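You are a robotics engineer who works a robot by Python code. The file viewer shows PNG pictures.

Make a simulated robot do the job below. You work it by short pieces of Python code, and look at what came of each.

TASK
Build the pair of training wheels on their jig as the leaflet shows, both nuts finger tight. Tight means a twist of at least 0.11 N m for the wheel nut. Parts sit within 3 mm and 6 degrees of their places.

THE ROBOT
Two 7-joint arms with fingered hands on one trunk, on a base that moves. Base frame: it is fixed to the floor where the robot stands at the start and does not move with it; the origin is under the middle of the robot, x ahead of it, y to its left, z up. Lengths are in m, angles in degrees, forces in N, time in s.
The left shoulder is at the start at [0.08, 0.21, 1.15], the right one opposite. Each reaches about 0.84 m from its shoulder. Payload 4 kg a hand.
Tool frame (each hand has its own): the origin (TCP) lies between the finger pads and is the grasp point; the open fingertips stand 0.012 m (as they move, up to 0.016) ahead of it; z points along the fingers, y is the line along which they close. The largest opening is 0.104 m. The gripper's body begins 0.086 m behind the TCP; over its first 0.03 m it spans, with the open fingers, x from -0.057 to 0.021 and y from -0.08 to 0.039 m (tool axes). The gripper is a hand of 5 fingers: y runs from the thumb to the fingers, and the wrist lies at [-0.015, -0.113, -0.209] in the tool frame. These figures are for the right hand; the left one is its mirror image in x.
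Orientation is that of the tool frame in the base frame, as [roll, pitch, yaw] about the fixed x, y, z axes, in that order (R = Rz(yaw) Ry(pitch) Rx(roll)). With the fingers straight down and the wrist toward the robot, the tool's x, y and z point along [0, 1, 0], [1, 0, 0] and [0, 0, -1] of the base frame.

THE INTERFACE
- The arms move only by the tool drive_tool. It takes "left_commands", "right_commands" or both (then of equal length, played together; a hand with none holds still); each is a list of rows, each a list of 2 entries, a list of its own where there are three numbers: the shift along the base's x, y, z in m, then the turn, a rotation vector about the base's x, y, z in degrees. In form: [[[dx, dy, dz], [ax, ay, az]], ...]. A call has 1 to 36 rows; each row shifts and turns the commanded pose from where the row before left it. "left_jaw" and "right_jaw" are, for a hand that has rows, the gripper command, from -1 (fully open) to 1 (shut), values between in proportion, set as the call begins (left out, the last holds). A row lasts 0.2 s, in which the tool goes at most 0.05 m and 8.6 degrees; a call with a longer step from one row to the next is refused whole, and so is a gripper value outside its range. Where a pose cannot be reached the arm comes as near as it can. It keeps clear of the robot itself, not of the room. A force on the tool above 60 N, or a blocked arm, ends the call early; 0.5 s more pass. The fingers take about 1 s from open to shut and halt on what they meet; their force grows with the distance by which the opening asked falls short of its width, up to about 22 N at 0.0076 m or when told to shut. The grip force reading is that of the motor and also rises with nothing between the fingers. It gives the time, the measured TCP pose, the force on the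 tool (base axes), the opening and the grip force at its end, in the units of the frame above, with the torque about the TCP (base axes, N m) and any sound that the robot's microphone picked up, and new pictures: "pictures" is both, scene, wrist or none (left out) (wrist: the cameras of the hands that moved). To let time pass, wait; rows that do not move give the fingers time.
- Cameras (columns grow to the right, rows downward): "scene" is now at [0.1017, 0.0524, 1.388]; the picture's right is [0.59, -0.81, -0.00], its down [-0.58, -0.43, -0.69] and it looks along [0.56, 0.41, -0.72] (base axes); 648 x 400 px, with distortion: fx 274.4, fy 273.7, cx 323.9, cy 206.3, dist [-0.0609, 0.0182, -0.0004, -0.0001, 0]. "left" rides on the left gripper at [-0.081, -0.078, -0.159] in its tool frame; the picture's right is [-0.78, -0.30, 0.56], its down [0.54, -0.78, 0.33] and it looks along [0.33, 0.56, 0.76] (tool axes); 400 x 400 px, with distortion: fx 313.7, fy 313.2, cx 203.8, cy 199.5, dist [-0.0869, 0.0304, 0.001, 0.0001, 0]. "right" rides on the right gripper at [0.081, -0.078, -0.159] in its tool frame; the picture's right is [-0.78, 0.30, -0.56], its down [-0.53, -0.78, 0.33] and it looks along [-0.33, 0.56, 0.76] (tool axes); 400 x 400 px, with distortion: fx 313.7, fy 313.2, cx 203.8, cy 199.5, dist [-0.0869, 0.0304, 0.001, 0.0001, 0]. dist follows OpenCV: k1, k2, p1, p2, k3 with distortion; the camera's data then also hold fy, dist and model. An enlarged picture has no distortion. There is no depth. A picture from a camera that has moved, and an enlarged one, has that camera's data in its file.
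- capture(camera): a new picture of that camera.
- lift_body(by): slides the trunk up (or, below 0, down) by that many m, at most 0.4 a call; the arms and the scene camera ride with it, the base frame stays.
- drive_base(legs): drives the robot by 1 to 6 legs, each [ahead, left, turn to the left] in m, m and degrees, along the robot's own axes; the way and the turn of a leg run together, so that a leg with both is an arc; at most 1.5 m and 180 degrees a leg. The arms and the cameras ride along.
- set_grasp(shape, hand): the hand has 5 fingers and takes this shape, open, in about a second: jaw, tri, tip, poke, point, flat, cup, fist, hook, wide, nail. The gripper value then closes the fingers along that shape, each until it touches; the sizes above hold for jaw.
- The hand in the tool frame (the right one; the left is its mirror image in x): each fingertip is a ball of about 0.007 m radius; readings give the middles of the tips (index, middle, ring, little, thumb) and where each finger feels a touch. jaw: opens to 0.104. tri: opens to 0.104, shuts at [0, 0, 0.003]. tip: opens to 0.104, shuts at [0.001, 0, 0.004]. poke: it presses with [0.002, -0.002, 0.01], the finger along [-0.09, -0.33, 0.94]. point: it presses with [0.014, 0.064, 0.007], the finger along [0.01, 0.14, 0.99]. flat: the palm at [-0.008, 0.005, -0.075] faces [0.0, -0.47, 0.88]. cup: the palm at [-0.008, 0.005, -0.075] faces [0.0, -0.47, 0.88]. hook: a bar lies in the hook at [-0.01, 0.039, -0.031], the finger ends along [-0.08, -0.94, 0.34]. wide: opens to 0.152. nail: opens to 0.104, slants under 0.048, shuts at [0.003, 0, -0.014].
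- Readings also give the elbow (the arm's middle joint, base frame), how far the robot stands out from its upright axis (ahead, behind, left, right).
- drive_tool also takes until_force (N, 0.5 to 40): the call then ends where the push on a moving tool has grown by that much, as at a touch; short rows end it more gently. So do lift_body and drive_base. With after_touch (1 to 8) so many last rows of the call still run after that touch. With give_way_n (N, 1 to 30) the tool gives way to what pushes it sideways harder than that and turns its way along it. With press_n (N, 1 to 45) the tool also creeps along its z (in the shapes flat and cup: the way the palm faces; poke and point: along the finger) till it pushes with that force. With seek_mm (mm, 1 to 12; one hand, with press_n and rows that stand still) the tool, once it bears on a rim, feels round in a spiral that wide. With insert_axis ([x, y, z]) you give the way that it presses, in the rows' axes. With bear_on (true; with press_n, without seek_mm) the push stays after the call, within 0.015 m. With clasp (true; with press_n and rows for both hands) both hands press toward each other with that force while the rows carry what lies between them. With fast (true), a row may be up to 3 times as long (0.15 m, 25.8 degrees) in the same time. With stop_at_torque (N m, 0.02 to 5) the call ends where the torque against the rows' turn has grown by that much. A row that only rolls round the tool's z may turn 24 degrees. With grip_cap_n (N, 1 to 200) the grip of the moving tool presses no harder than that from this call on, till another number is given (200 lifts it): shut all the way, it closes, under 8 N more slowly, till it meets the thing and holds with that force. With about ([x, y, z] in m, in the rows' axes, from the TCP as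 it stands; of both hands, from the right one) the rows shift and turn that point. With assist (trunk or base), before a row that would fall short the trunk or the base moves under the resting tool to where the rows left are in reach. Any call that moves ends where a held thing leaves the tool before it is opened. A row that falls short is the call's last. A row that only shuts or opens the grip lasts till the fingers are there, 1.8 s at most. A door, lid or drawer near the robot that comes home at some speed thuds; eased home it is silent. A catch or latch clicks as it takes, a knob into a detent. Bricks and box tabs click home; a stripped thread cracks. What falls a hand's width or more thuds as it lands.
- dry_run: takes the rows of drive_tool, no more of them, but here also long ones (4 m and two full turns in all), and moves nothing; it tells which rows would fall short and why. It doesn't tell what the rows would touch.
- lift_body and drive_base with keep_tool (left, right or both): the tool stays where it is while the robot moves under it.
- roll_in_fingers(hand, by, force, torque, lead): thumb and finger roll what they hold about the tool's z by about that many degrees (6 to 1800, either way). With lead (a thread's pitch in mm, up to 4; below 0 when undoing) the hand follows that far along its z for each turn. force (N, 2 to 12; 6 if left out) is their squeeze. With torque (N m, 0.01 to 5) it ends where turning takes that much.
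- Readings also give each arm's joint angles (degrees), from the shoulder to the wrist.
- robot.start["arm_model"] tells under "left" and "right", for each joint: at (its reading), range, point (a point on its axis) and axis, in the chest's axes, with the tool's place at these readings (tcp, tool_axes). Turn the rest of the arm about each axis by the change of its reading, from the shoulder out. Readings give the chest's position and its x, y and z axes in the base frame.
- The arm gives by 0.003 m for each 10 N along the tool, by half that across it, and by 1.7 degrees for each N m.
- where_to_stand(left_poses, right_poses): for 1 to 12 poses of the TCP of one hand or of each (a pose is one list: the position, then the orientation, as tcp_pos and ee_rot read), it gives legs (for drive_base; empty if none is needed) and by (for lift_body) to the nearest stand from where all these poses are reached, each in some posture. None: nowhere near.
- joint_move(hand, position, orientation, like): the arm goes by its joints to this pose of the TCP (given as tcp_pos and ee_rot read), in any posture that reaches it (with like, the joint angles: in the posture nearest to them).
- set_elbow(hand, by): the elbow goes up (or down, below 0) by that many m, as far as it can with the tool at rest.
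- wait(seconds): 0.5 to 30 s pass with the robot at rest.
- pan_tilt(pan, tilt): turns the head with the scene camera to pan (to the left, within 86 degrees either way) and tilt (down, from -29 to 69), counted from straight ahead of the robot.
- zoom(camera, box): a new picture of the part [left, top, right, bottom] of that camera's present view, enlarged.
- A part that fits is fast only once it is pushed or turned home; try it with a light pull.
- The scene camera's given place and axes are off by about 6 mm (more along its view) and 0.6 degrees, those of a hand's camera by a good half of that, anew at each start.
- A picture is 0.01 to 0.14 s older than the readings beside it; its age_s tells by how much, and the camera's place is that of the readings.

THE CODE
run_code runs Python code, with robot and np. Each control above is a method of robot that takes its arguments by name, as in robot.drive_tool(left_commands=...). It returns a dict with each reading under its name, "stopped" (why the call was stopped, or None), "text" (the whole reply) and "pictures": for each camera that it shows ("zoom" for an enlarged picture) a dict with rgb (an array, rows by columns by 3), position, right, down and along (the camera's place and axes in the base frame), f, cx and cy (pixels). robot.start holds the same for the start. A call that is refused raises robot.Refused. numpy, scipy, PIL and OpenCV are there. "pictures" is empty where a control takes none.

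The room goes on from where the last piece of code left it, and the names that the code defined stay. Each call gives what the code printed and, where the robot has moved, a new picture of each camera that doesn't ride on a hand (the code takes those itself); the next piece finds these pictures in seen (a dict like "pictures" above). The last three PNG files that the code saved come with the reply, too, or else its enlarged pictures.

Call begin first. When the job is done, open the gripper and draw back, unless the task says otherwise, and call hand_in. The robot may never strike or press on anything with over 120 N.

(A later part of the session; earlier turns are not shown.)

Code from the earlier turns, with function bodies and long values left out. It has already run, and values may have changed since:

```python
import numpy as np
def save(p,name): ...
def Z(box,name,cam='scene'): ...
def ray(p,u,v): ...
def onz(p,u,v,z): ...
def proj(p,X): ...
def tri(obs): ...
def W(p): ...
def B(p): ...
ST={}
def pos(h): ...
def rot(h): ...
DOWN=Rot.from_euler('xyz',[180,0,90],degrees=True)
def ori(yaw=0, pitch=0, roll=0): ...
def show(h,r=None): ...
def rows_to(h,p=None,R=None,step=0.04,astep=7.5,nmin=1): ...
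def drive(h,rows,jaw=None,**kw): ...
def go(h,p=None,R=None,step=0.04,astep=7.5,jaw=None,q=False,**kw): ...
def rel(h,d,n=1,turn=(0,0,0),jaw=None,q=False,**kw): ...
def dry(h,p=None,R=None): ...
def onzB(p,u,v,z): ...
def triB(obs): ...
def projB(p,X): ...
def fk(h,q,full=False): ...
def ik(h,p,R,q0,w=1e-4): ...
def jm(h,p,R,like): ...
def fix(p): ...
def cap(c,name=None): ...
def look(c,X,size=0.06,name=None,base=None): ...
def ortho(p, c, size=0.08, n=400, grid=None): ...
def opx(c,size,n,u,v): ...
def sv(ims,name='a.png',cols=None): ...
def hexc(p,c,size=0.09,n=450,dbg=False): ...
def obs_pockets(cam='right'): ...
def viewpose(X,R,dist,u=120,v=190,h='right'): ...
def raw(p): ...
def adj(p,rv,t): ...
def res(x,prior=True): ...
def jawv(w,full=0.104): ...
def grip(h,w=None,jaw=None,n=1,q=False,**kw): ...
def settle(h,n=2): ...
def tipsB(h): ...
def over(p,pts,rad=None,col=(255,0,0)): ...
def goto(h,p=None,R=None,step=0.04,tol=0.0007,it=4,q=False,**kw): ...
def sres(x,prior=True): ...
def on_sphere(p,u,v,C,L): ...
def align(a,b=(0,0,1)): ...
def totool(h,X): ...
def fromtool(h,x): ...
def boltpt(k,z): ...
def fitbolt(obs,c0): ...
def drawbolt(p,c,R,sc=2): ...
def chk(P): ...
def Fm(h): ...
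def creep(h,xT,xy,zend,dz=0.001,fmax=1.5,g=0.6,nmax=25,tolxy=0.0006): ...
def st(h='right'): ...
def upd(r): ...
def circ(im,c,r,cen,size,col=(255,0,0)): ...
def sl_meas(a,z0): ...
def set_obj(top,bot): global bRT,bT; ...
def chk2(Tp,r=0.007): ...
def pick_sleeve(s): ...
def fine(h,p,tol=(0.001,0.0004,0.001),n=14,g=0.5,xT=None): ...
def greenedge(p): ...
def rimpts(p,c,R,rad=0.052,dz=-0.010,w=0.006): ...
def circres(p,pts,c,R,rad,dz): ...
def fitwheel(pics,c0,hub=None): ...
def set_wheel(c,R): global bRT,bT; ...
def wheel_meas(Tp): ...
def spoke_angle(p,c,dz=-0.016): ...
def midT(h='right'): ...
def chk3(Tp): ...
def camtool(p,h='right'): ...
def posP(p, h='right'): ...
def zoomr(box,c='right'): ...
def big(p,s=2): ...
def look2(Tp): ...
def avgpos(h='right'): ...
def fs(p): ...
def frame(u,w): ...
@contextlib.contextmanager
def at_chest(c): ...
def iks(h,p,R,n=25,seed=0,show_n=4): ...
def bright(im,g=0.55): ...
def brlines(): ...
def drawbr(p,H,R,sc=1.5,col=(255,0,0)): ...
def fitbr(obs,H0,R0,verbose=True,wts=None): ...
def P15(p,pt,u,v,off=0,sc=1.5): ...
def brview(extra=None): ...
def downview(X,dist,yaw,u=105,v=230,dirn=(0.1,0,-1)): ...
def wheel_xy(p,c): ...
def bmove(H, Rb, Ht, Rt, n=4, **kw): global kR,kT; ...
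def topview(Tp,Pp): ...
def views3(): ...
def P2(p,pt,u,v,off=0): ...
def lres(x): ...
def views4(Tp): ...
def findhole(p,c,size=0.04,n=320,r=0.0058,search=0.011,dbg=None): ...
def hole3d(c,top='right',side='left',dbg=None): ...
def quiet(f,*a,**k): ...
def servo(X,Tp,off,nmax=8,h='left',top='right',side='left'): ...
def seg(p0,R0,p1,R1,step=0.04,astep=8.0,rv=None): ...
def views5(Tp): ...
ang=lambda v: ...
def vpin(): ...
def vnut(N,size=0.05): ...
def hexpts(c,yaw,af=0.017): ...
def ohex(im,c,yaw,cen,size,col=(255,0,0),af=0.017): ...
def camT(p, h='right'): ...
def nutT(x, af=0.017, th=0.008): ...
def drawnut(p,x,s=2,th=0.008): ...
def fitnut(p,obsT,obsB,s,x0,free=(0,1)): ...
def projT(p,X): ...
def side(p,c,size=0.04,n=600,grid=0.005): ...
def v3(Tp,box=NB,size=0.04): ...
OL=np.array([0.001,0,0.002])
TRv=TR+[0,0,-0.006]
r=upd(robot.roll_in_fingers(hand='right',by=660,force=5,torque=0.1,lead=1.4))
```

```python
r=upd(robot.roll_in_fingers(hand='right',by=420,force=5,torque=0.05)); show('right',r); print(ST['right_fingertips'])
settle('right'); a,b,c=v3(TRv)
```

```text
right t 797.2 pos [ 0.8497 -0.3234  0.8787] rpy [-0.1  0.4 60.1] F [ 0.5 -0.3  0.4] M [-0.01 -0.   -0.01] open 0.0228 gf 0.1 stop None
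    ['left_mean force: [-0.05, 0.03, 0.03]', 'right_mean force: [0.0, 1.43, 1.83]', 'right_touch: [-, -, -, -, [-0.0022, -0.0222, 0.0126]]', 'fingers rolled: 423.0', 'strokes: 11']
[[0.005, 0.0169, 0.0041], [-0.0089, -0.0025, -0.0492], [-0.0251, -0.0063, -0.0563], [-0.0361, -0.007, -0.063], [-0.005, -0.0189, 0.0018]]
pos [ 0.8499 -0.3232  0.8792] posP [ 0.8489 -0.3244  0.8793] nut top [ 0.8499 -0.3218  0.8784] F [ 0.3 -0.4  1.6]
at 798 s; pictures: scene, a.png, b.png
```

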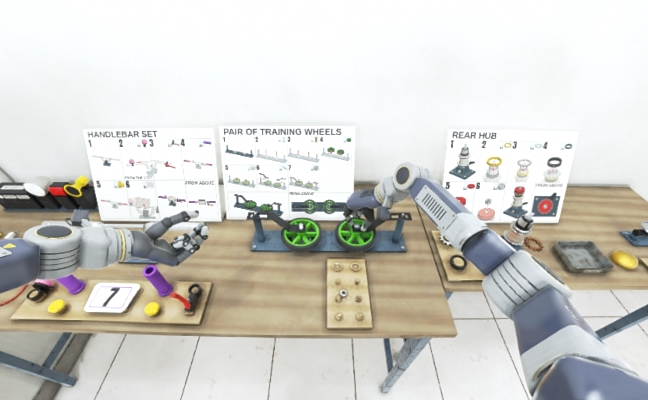

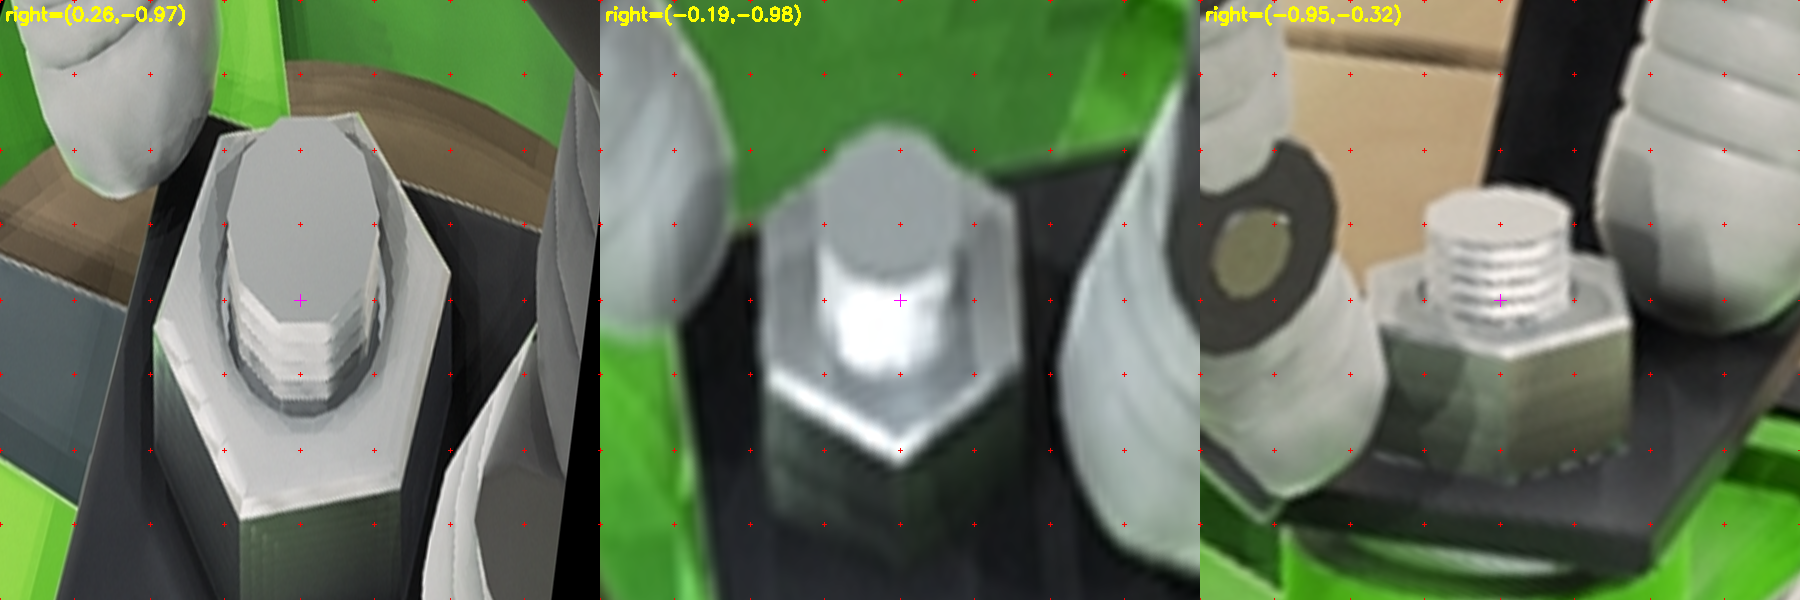

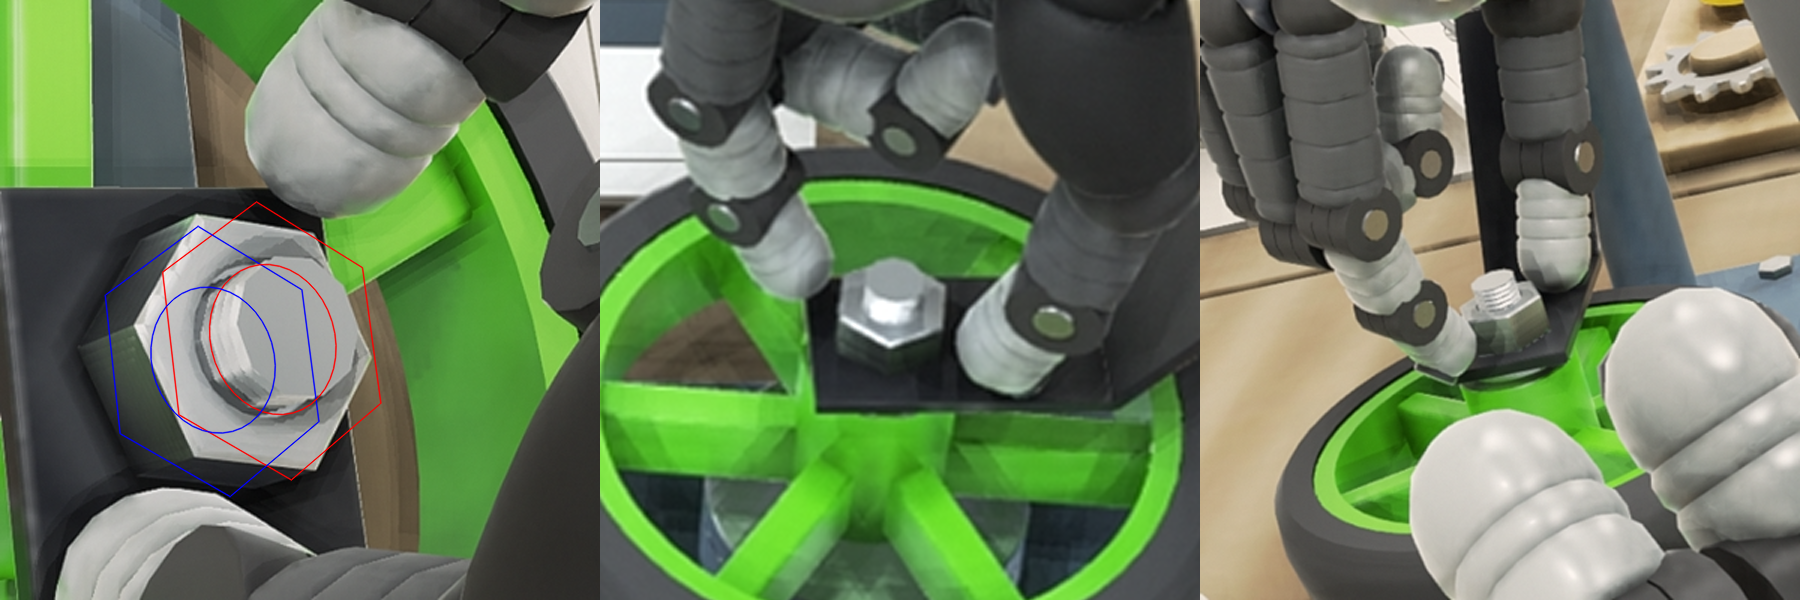

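```python
rel('right',[0,0,0.004],2,q=True); grip('right',0.028,n=2)
rel('right',[0,0,0],5,turn=(0,0,-36)); settle('right')
NTR=np.array([0.8492,-0.3223,0.875])
def vtop(N,yaw):
    a=zoomr([150,200,247,297]); b=look('scene',N,0.04); c=look('left',N+OL,0.04)
    print('pos',pos('right'),'posP',posP(a),'yaw',(rot('right')*DOWN.inv()).as_euler('xyz',degrees=True)[2],'F',np.round(Fm('right'),1), 'touch',ST.get('right_touch'))
    t=tipsB('right'); print('tips',t[0],t[4])
    sv([ohex(ortho(a,N,0.05,600,0.005),N,yaw,N,0.05),ohex(ortho(b,N,0.05,600,0.005),N,yaw,N,0.05),side(c,N+OL,0.05)],'a.png',3)
    return a,b,c
a,b,c=vtop(NTR,22)
```

```text
right t 799.3 pos [ 0.8481 -0.3239  0.883 ] rpy [-0.2  0.3 60.1] F [ 0.1  0.3 -0.5] M [ 0.01  0.   -0.03] open 0.0267 gf 0.1 stop None
    ['left_mean force: [0.15, -0.16, -0.01]', 'right_mean force: [0.05, -0.05, -0.09]', "right joints allow a turn about the tool's z of: [140.0, -30.0]"]
   tips [[0.0, 0.0213, 0.0042], [-0.0085, -0.0044, -0.0471], [-0.0248, -0.0073, -0.0554], [-0.0362, -0.0093, -0.0619], [0.0003, -0.0216, 0.0036]]
right t 800.9 pos [ 0.848  -0.3228  0.8821] rpy [-0.1  0.1 24.2] F [-0.2 -1.   0.3] M [ 0.    0.01 -0.03] open 0.0268 gf 0.0 stop None
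    ["right joints allow a turn about the tool's z of: [110.0, -60.0]"]
pos [ 0.8481 -0.323   0.8823] posP [ 0.8477 -0.3225  0.8814] yaw 24.19982546698615 F [0.2 0.2 0. ] touch None
tips [ 0.8676 -0.3143  0.8781] [ 0.8283 -0.3316  0.8787]
at 801 s; pictures: scene, a.png
```

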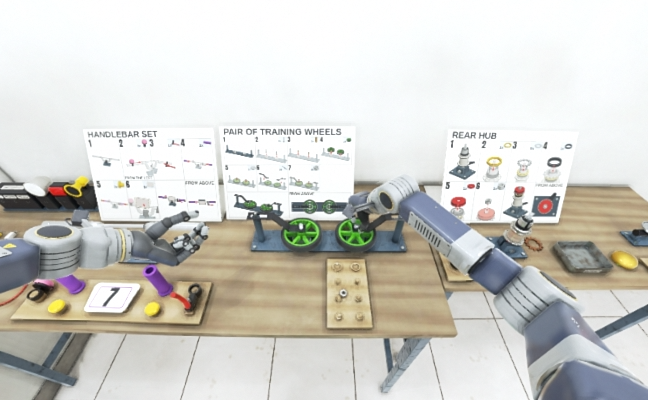

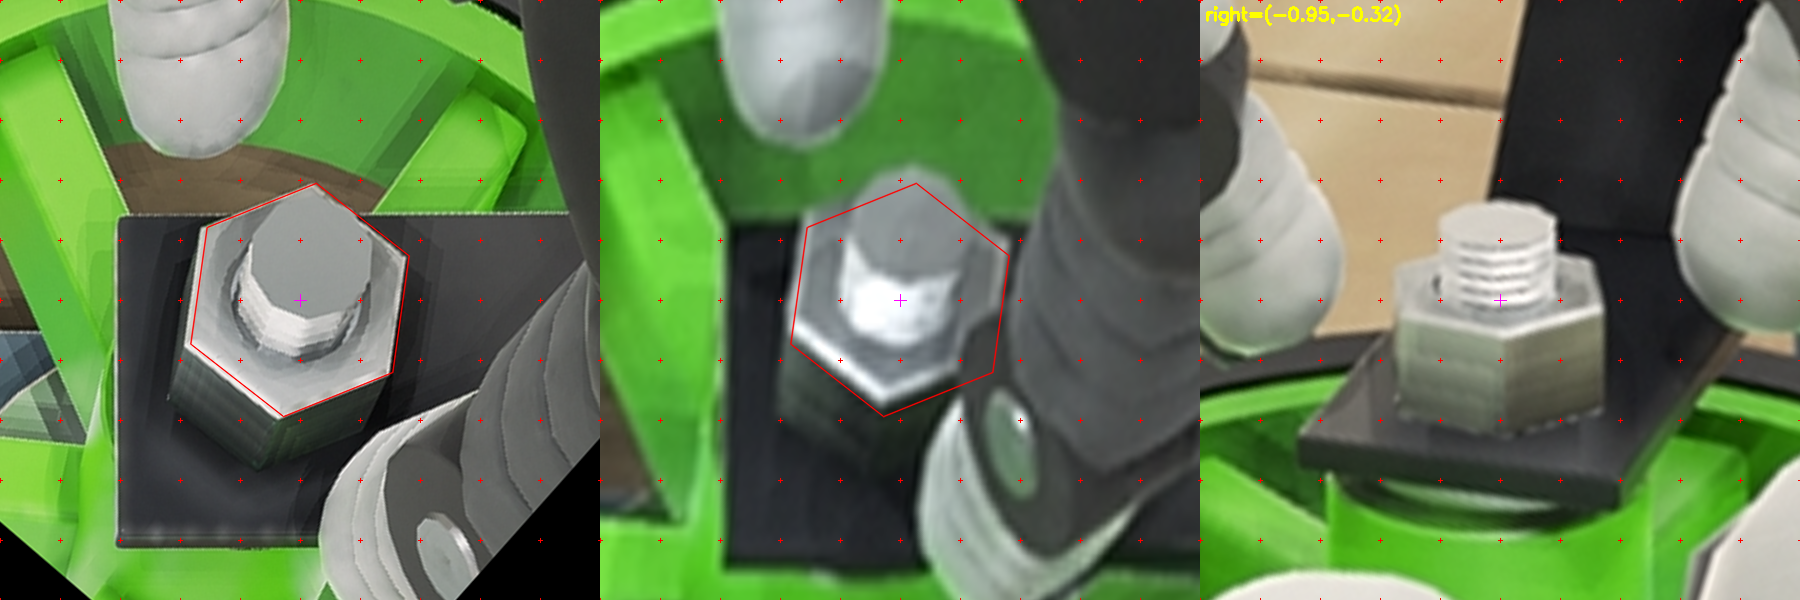

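```python
rel('right',[0.0012,0.0004,-0.0043],4,until_force=3); settle('right')
grip('right',jaw=1,n=3,grip_cap_n=12); settle('right')
def Mm(h='right',n=8):
    M=[];F=[]
    for i in range(n):
        upd(robot.wait(seconds=0.5)); M.append(B(ST[h+'_moment'])); F.append(Fm(h))
    print('M',np.round(np.mean(M,0),3),'+-',np.round(np.std(M,0)/np.sqrt(n),3),'F',np.round(np.mean(F,0),2)); return np.mean(M,0)
M0=Mm()
a,b,c=vtop(NTR,22)
```

```text
right t 802.6 pos [ 0.8492 -0.323   0.8778] rpy [-0.1  0.1 24.2] F [ 0.8 -0.5 -0.2] M [-0.02 -0.04  0.02] open 0.0268 gf 0.0 stop None
    ["right joints allow a turn about the tool's z of: [100.0, -60.0]"]
right t 805.0 pos [ 0.8487 -0.3236  0.878 ] rpy [-0.1  0.1 24. ] F [-0.3 -0.3  1.4] M [ 0.05 -0.01 -0.09] open 0.0138 gf 12.1 stop None
    ['left_mean force: [0.14, -0.06, -0.11]', 'right_mean force: [-0.45, -0.52, 0.59]', 'right_touch: [[0.0031, 0.014, 0.0101], -, -, -, [-0.0038, -0.0183, 0.0121]]', "right joints allow a turn about the tool's z of: [100.0, -60.0]"]
   tips [[0.0008, 0.0135, 0.0038], [-0.0084, -0.0033, -0.0557], [-0.0254, -0.0059, -0.0638], [-0.0356, -0.0074, -0.0692], [0.0014, -0.0165, 0.0026]]
M [-0.004  0.006 -0.119] +- [0.01  0.007 0.006] F [-1.06 -0.96  0.83]
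pos [ 0.8488 -0.3235  0.878 ] posP [ 0.8483 -0.3239  0.8785] yaw 23.999825466986167 F [-1.3 -0.9  1.2] touch [[0.003, 0.0143, 0.0098], None, None, None, [-0.0042, -0.0177, 0.0123]]
tips [ 0.8608 -0.3173  0.8742] [ 0.8331 -0.329   0.8754]
at 810 s; pictures: scene, a.png
```

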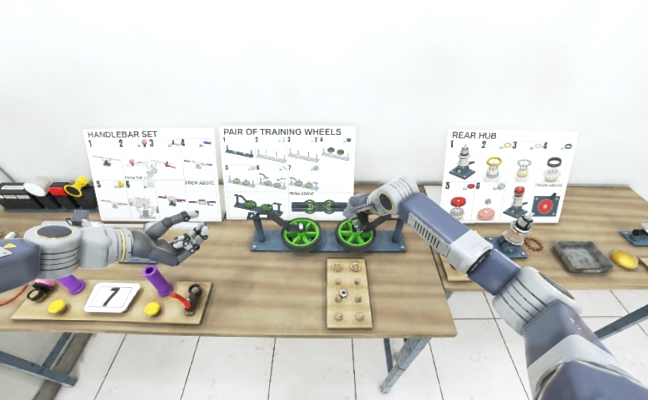

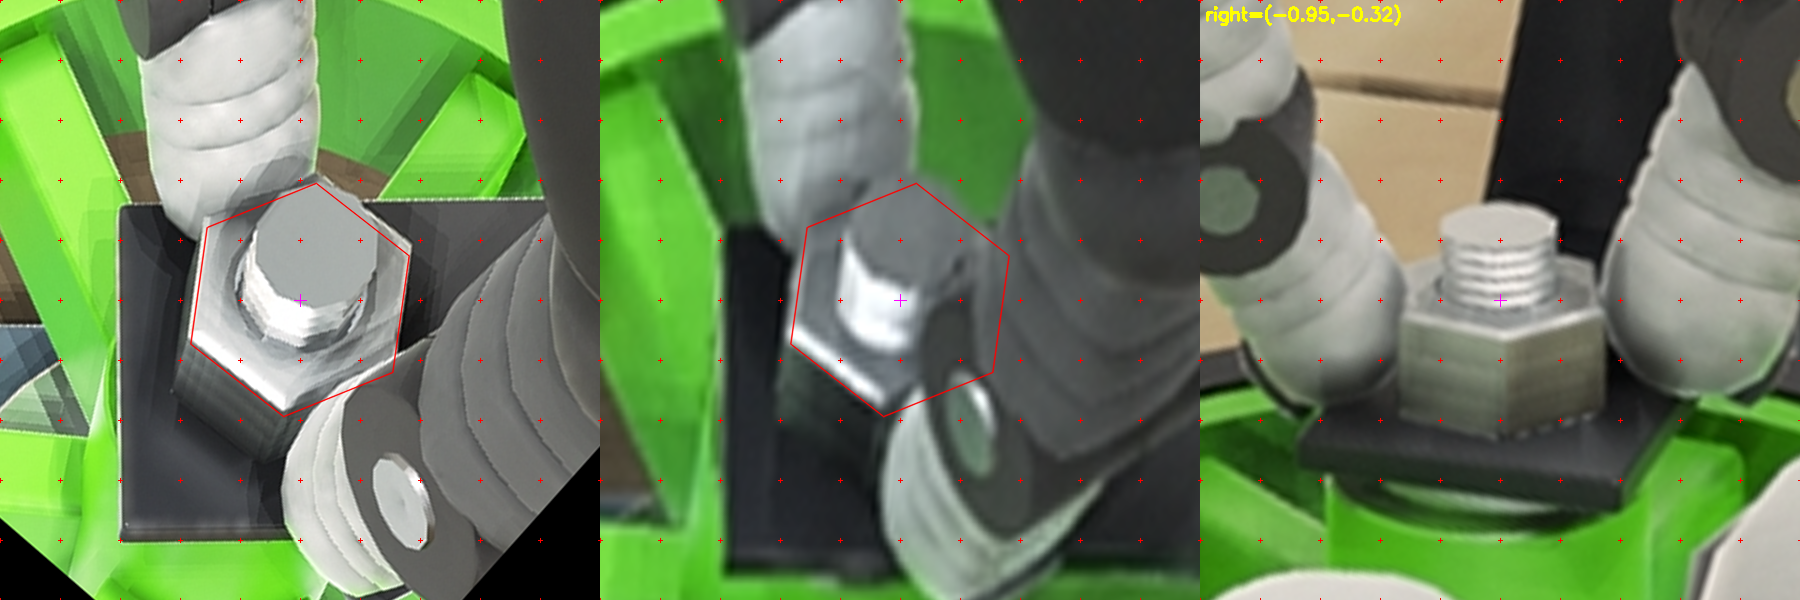

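```python
grip('right',0.03,n=2); rel('right',[0,0,0.03],4)
c=look('left',NTR+OL,0.03); im0=side(c,NTR+OL,0.03,900)
upd(robot.set_grasp(shape='nail',hand='right')); grip('right',0.028,n=2)
settle('right'); print(tipsB('right'))
c=look('left',pos('right')+[0,0,0.01],0.16); b=look('scene',pos('right')+[0,0,0.0],0.12)
sv([im0,side(c,pos('right')+[0,0,0.01],0.15,900,0.01)],'a.png'); sv([big(b)],'b.png')
```

```text
right t 810.9 pos [ 0.849  -0.3232  0.8777] rpy [-0.1  0.2 24.2] F [ 0.5  0.1 -0.3] M [ 0.01 -0.02 -0.02] open 0.0294 gf 0.0 stop None
    ['left_mean force: [0.01, -0.07, 0.2]', 'right_mean force: [0.03, -0.28, 0.16]', "right joints allow a turn about the tool's z of: [100.0, -60.0]"]
   tips [[0.0008, 0.0222, 0.0043], [-0.0091, -0.0043, -0.0477], [-0.0254, -0.0073, -0.0552], [-0.0354, -0.0076, -0.0618], [0.0008, -0.0229, 0.0027]]
right t 812.3 pos [ 0.8485 -0.3233  0.9076] rpy [-0.1  0.2 24.2] F [-0.1  0.4  0.3] M [0.04 0.02 0.03] open 0.0293 gf 0.0 stop None
    ["right joints allow a turn about the tool's z of: [110.0, -70.0]"]
right t 815.3 pos [ 0.8485 -0.3234  0.9076] rpy [-0.1  0.2 24.2] F [0.  0.1 0.3] M [-0.01  0.    0.01] open 0.0279 gf 0.2 stop None
    ['left_mean force: [-0.07, 0.03, 0.05]', 'right_mean force: [-0.09, 0.0, -0.17]', "right joints allow a turn about the tool's z of: [110.0, -70.0]"]
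   tips [[0.0021, 0.0222, -0.0126], [-0.0097, -0.0036, -0.0472], [-0.0254, -0.0073, -0.0552], [-0.0354, -0.0076, -0.0618], [0.002, -0.0222, -0.0149]]
[[ 0.8679 -0.3124  0.9201]
 [ 0.8501 -0.3317  0.9546]
 [ 0.8524 -0.3494  0.9629]
 [ 0.8562 -0.3586  0.9695]
 [ 0.8275 -0.3306  0.9226]]
at 816 s; pictures: scene, a.png, b.png
```

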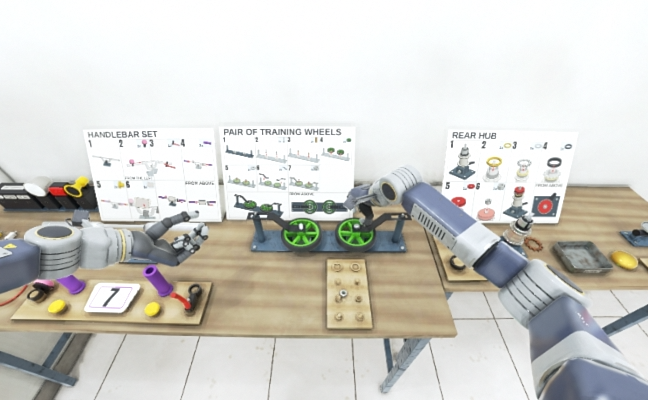

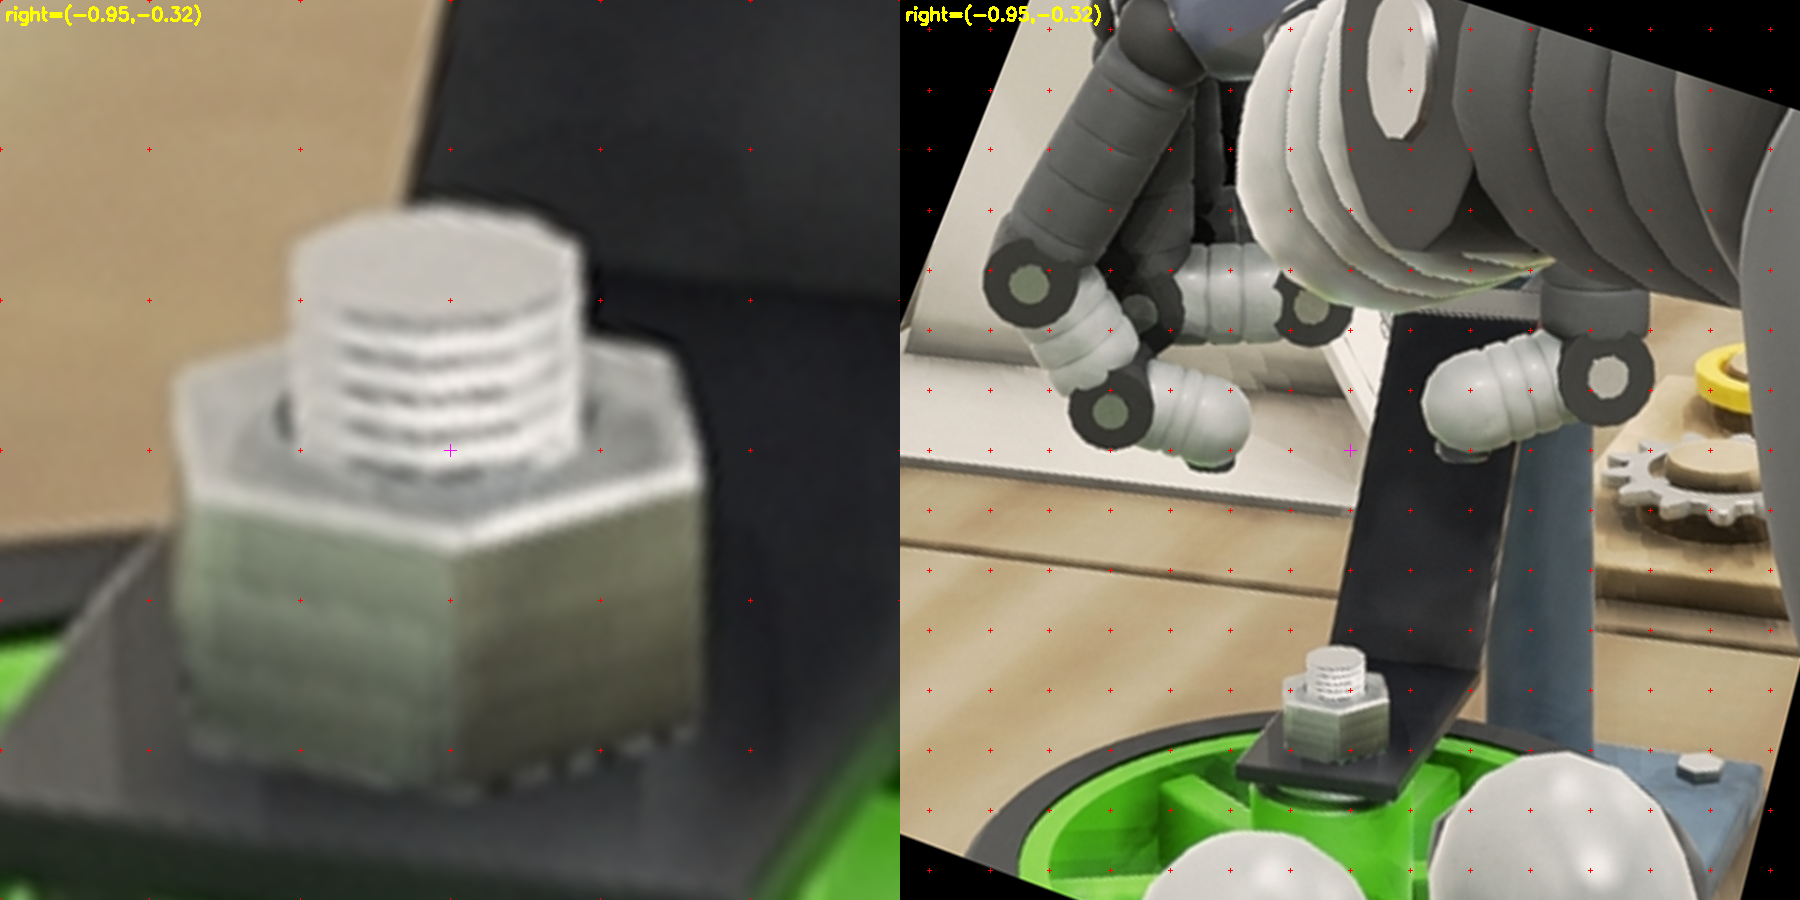

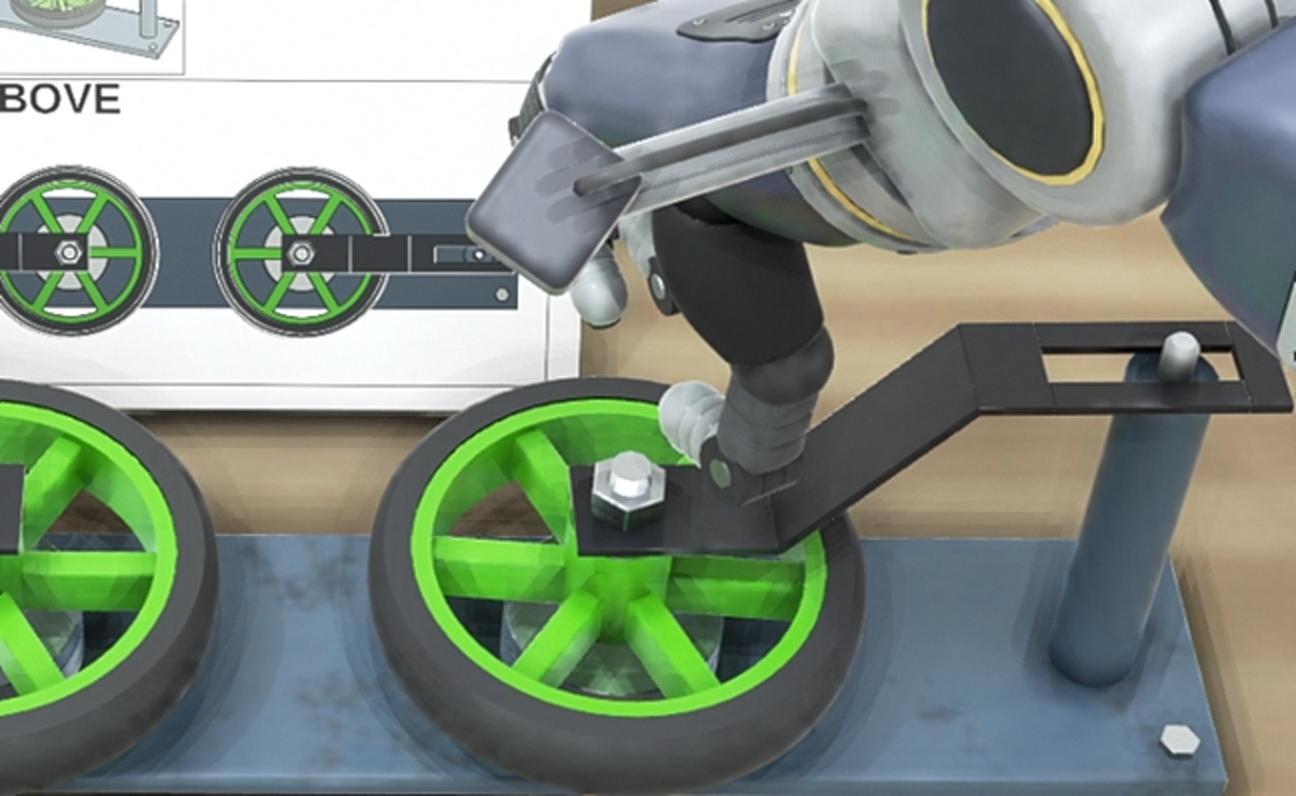

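```python
xN=np.array([0.002,0,-0.0137])
NTR=np.array([0.8495,-0.3222,0.875])
e=np.array([NTR[0],NTR[1],0.885])-fromtool('right',xN); rel('right',e,6,until_force=4); settle('right')
fine('right',[NTR[0],NTR[1],0.8775],tol=(0.0006,0.0006,0.0006),xT=xN)
a,b,c=vtop(NTR,22)
```

```text
right t 817.8 pos [ 0.852  -0.325   0.8703] rpy [-0.2  0.  24.2] F [0.1 0.3 0.5] M [-0.01  0.04  0.02] open 0.0278 gf 0.0 stop None
    ["right joints allow a turn about the tool's z of: [100.0, -60.0]"]
fine NOT ok [ 0.8499 -0.3215  0.8773]
pos [ 0.849  -0.3232  0.8648] posP [ 0.8492 -0.3244  0.8642] yaw 24.300000000000015 F [-0.2 -0.2  0.2] touch None
tips [ 0.8684 -0.3121  0.8774] [ 0.828  -0.3305  0.8797]
at 832 s; pictures: scene, a.png
```

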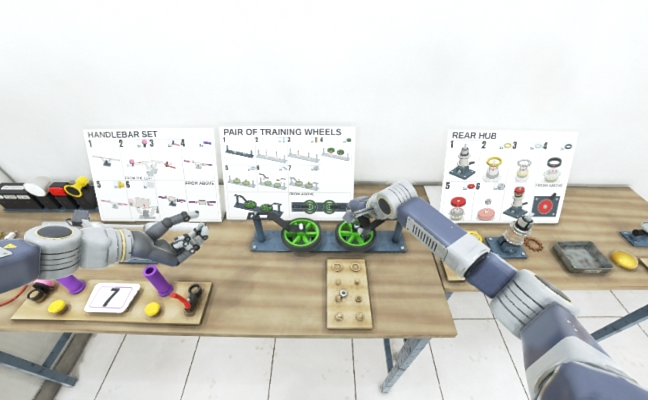

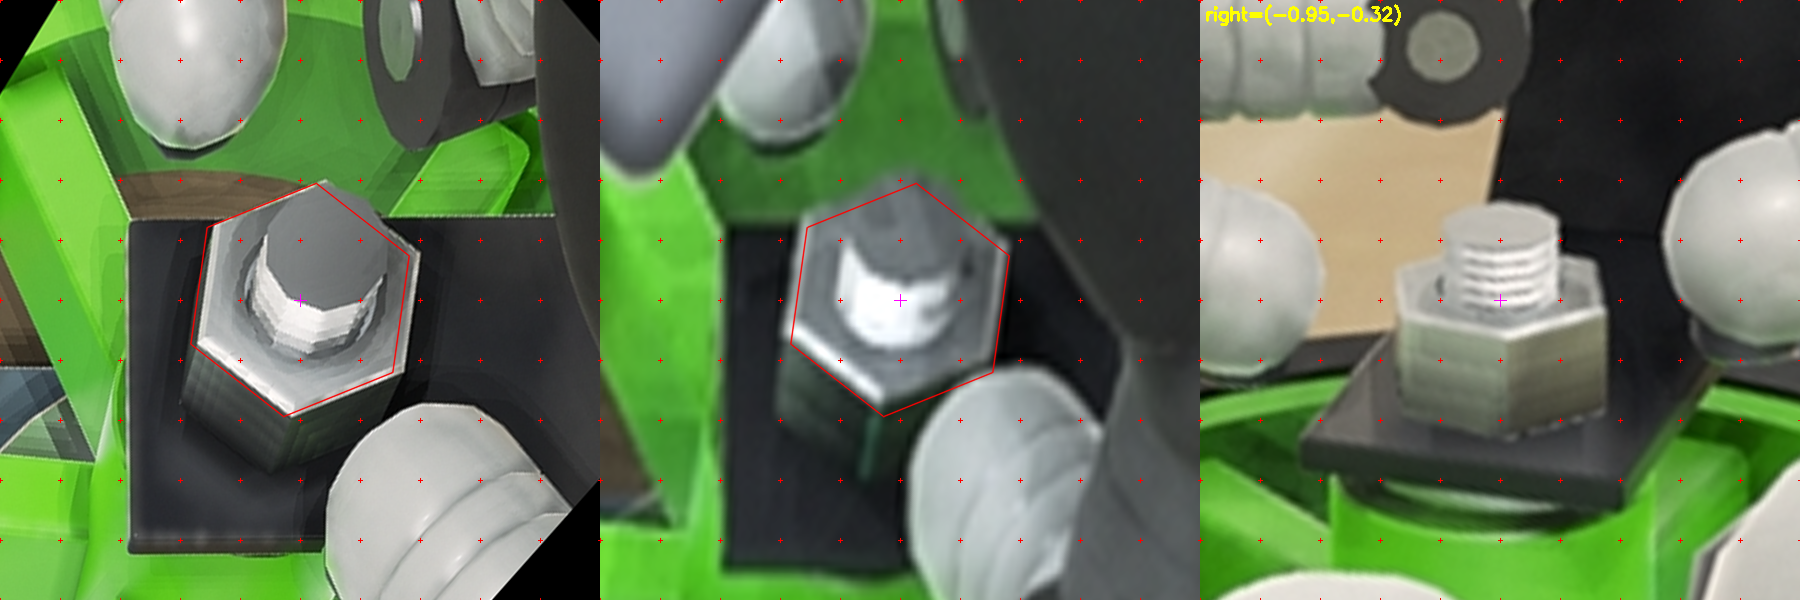

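```python
rel('right',[0.0008,0,-0.0004],1,q=True)
grip('right',jaw=1,n=3,grip_cap_n=8); settle('right')
M0=Mm(n=4)
a,b,c=vtop(NTR,22)
```

```text
right t 834.3 pos [ 0.8503 -0.324   0.8645] rpy [-0.2  0.  24.3] F [1.8 1.4 2. ] M [-0.02  0.02 -0.01] open 0.0103 gf 7.6 stop None
    ['left_mean force: [-0.24, 0.2, 0.06]', 'right_mean force: [0.49, 0.45, 0.75]', 'right_touch: [[0.0003, 0.0072, -0.0075], -, -, -, [0.0, -0.0104, -0.0091]]', "right joints allow a turn about the tool's z of: [100.0, -60.0]"]
   tips [[0.0029, 0.0122, -0.0129], [-0.0079, -0.0031, -0.0554], [-0.0251, -0.0061, -0.0642], [-0.0363, -0.0069, -0.0694], [0.003, -0.015, -0.0149]]
M [-0.001  0.028  0.01 ] +- [0.006 0.011 0.006] F [1.27 0.31 2.61]
pos [ 0.8503 -0.324   0.8645] posP [ 0.8494 -0.3246  0.8666] yaw 24.300000000000015 F [1.4 0.6 2.5] touch [[0.0001, 0.0075, -0.008], None, None, None, [0.0006, -0.0098, -0.0084]]
tips [ 0.8602 -0.3163  0.8774] [ 0.8354 -0.3274  0.8794]
at 837 s; pictures: scene, a.png
```

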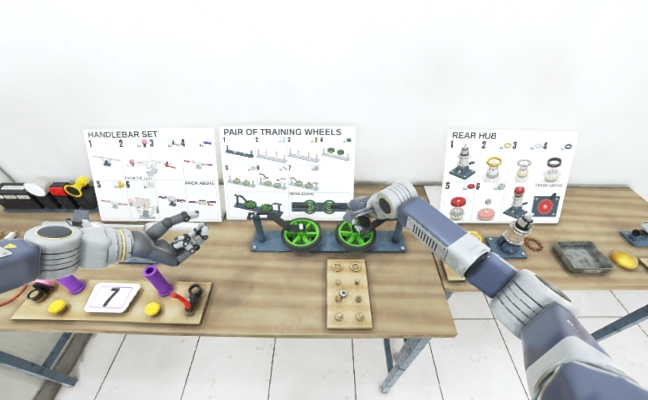

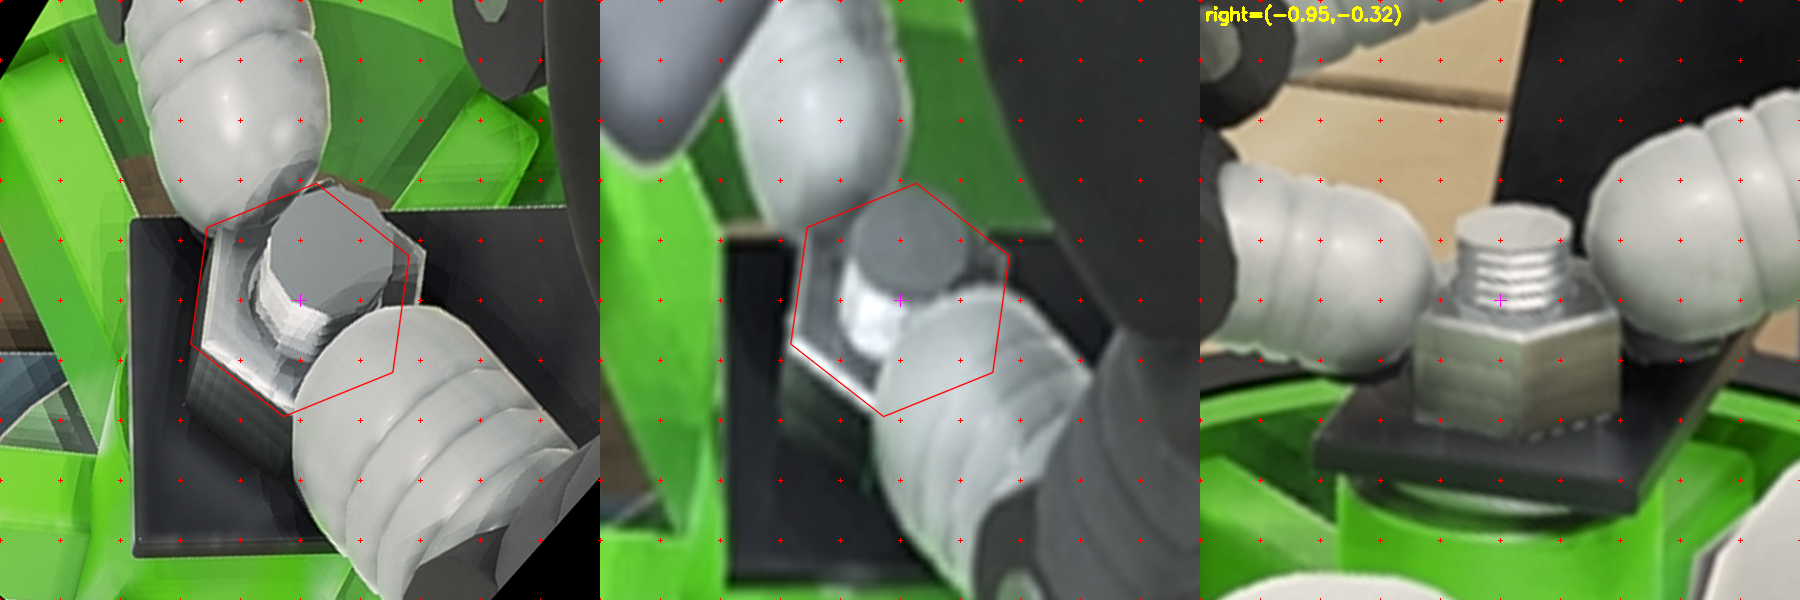

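```python
rel('right',[0.001,0.0004,0],1,q=True)
grip('right',jaw=1,n=3,grip_cap_n=15); M0=Mm(n=4)
ab=list(map(float,W(rot('right').apply([0.0003,-0.0012,0]))))
r=rel('right',[0,0,0],10,turn=(0,0,-15),stop_at_torque=0.14,about=ab)
M1=Mm(n=6); a,b,c=vtop(NTR,22)
```

```text
right t 837.9 pos [ 0.8517 -0.3243  0.8635] rpy [-0.1  0.2 23.9] F [ 0.3 -0.1  2.3] M [ 0.01  0.   -0.04] open 0.0107 gf 15.1 stop None
    ['left_mean force: [-0.09, -0.17, -0.07]', 'right_mean force: [-0.12, -0.35, 2.03]', 'right_touch: [[0.0041, 0.0064, -0.0079], -, -, -, [0.0026, -0.0104, -0.0092]]', "right joints allow a turn about the tool's z of: [100.0, -60.0]"]
   tips [[0.0068, 0.0116, -0.0127], [-0.0077, -0.002, -0.0589], [-0.0259, -0.0045, -0.0647], [-0.0363, -0.0049, -0.0697], [0.003, -0.015, -0.0149]]
M [ 0.021  0.026 -0.042] +- [0.009 0.006 0.007] F [-0.24 -1.81  2.34]
right t 843.0 pos [ 0.8497 -0.3248  0.8649] rpy [-0.1  0.2  9.2] F [-0.5 -2.6  2.1] M [0.   0.01 0.09] open 0.0102 gf 15.2 stop None
    ['right_touch: [[0.0025, 0.0072, -0.0081], -, -, -, [0.0041, -0.0105, -0.0093]]', "right joints allow a turn about the tool's z of: [90.0, -70.0]"]
M [0.034 0.017 0.092] +- [0.006 0.009 0.01 ] F [ 0.28 -2.5   2.32]
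pos [ 0.8497 -0.3248  0.8649] posP [ 0.8497 -0.3244  0.8648] yaw 9.19965093290903 F [ 0.5 -2.3  2.4] touch [[0.003, 0.0066, -0.0084], None, None, None, [0.0037, -0.0103, -0.0094]]
tips [ 0.8602 -0.316   0.8784] [ 0.8354 -0.3235  0.8801]
at 846 s; pictures: scene, a.png
```

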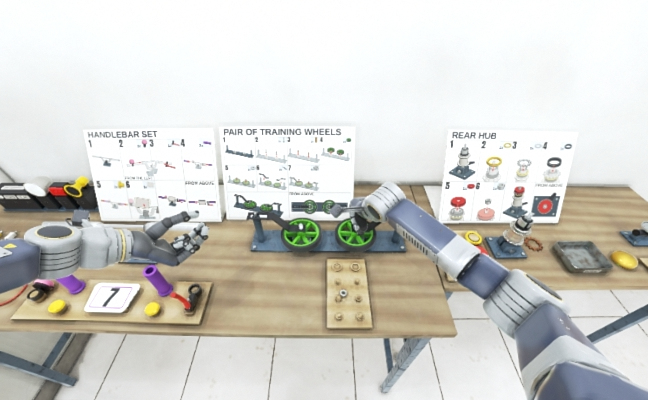

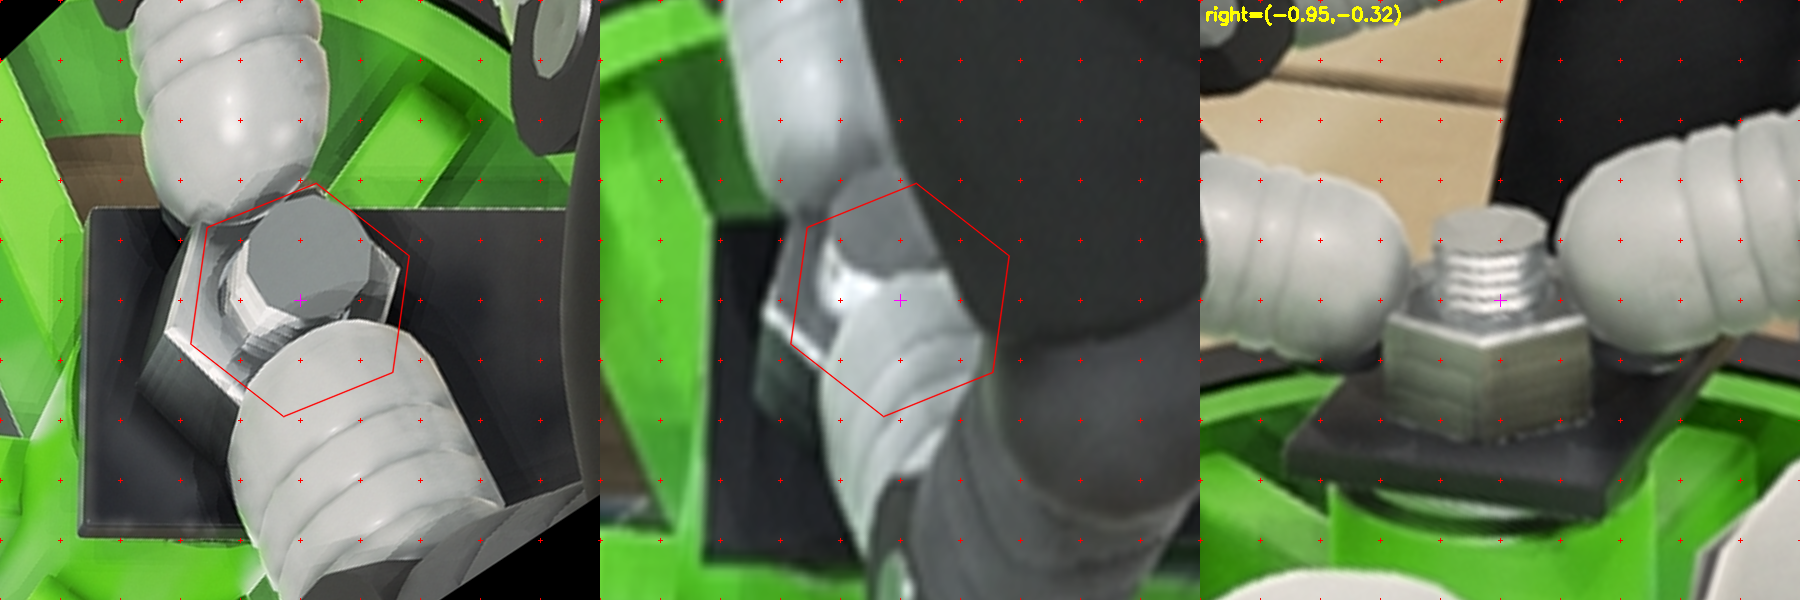

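```python
def axisT():
    t=ST['right_touch']; 
    if t and t[0] and t[4]: return (np.array(t[0])+np.array(t[4]))/2*[1,1,0]
    return np.array([0.003,-0.0015,0])
def turnstep(deg,n=4,tq=0.12):
    ab=list(map(float,W(rot('right').apply(axisT()))))
    r=rel('right',[0,0,0],n,turn=(0,0,-deg),stop_at_torque=tq,about=ab,q=True)
    print('yaw',round((rot('right')*DOWN.inv()).as_euler('xyz',degrees=True)[2],1),r['stopped'],[l for l in r['text'].split('\n') if 'sound' in l or 'heard' in l],ST.get('right_touch'),ST['right_opening'])
    return Mm(n=5)
rel('right',[0,-0.0015,0],2,q=True); Mm(n=4)
for i in range(3):
    M=turnstep(5)
    if M[2]>0.16: break
a,b,c=vtop(NTR,10)
```

```text
M [0.033 0.023 0.09 ] +- [0.01  0.019 0.011] F [-0.01 -1.09  1.74]
yaw 4.2 None [] [[0.0024, 0.0068, -0.0081], None, None, None, [0.0041, -0.0106, -0.0092]] 0.0102
M [0.053 0.013 0.094] +- [0.003 0.008 0.013] F [-0.41 -2.3   3.83]
yaw -0.9 None [] [[0.0031, 0.0066, -0.0082], None, None, None, [0.0047, -0.0095, -0.0093]] 0.0104
M [0.044 0.023 0.098] +- [0.008 0.009 0.009] F [ 0.86 -2.39  0.53]
yaw -5.7 None [] [[0.0025, 0.0072, -0.0076], None, None, None, [0.005, -0.0097, -0.0088]] 0.0104
M [0.055 0.023 0.1  ] +- [0.008 0.004 0.004] F [-0.11 -2.55  2.04]
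pos [ 0.8499 -0.3246  0.865 ] posP [ 0.8495 -0.3259  0.8656] yaw -5.7001745330138185 F [-0.  -2.7  2.4] touch [[0.0031, 0.0068, -0.0082], None, None, None, [0.0051, -0.0088, -0.0093]]
tips [ 0.8623 -0.3188  0.8786] [ 0.8364 -0.3197  0.8802]
at 860 s; pictures: scene, a.png
```

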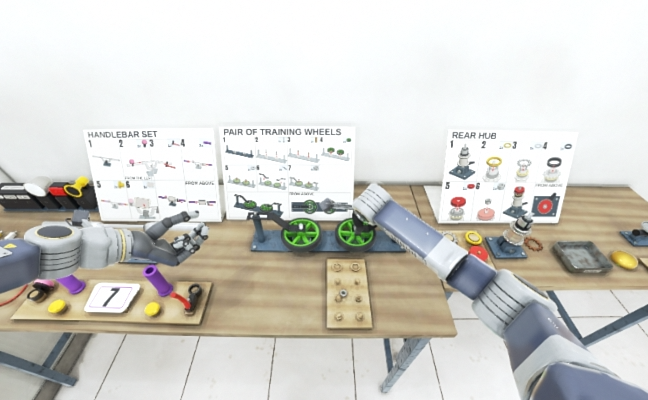

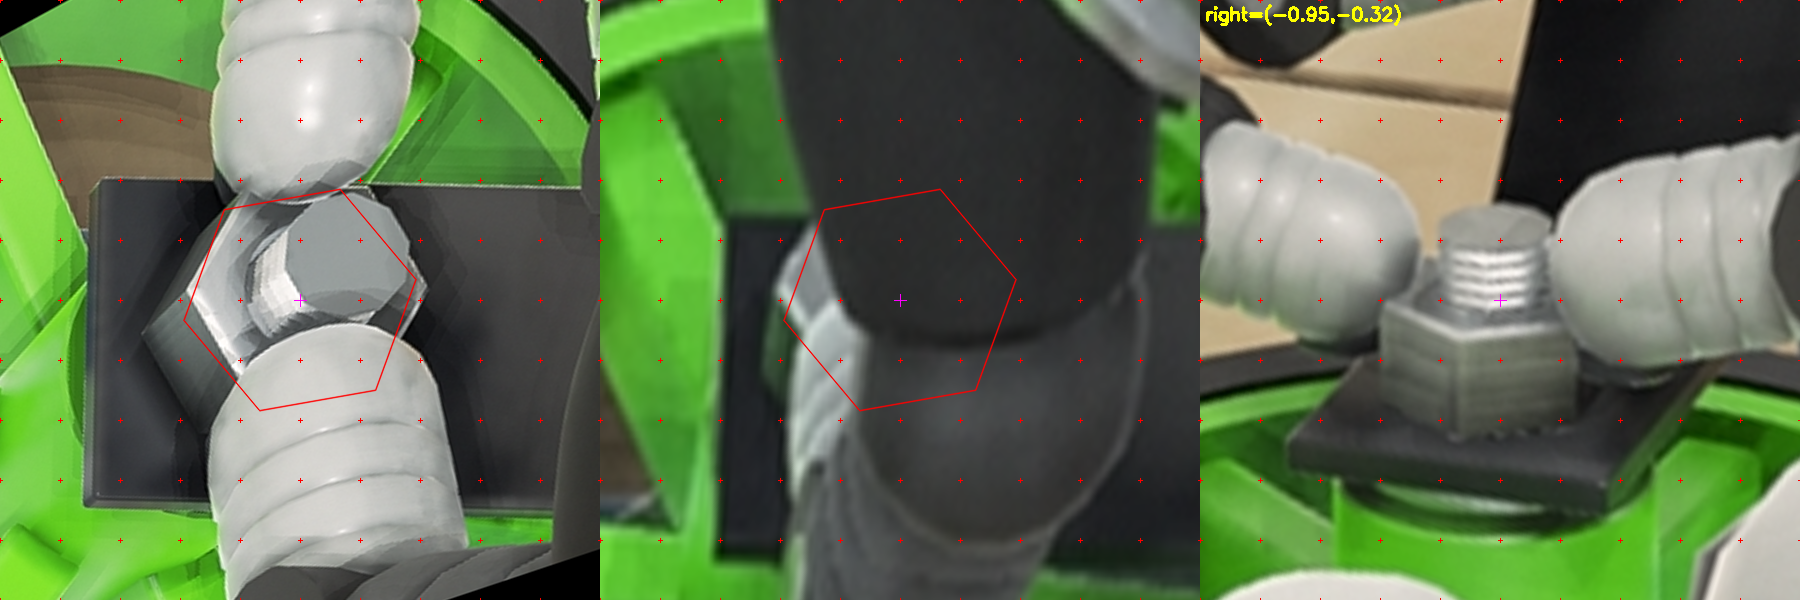

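```python
rel('right',[0,-0.001,0],1,q=True)
for i in range(3):
    M=turnstep(7)
    if M[2]>0.16: break
a,b,c=vtop(NTR,-22)
```

```text
yaw -12.6 None [] [[0.0022, 0.0066, -0.0076], None, None, None, [0.006, -0.0098, -0.0093]] 0.0104
M [0.007 0.01  0.154] +- [0.011 0.012 0.009] F [-0.06  0.29  1.89]
yaw -19.9 None [] [[0.0033, 0.0073, -0.007], None, None, None, [0.0068, -0.0099, -0.009]] 0.0104
M [-0.004 -0.009  0.12 ] +- [0.006 0.009 0.005] F [1.74 0.36 1.87]
yaw -26.6 None [] [[0.0027, 0.0082, -0.0064], None, None, None, [0.0061, -0.0094, -0.0085]] 0.0104
M [0.031 0.01  0.138] +- [0.01  0.006 0.011] F [ 0.5  -0.47  3.8 ]
pos [ 0.8488 -0.3259  0.8648] posP [ 0.8469 -0.3274  0.8652] yaw -26.60034906549592 F [ 0.7 -0.5  3.6] touch [[0.0037, 0.0083, -0.0071], None, None, None, [0.0056, -0.0108, -0.0092]]
tips [ 0.8624 -0.3248  0.8784] [ 0.8379 -0.3164  0.88  ]
at 871 s; pictures: scene, a.png
```

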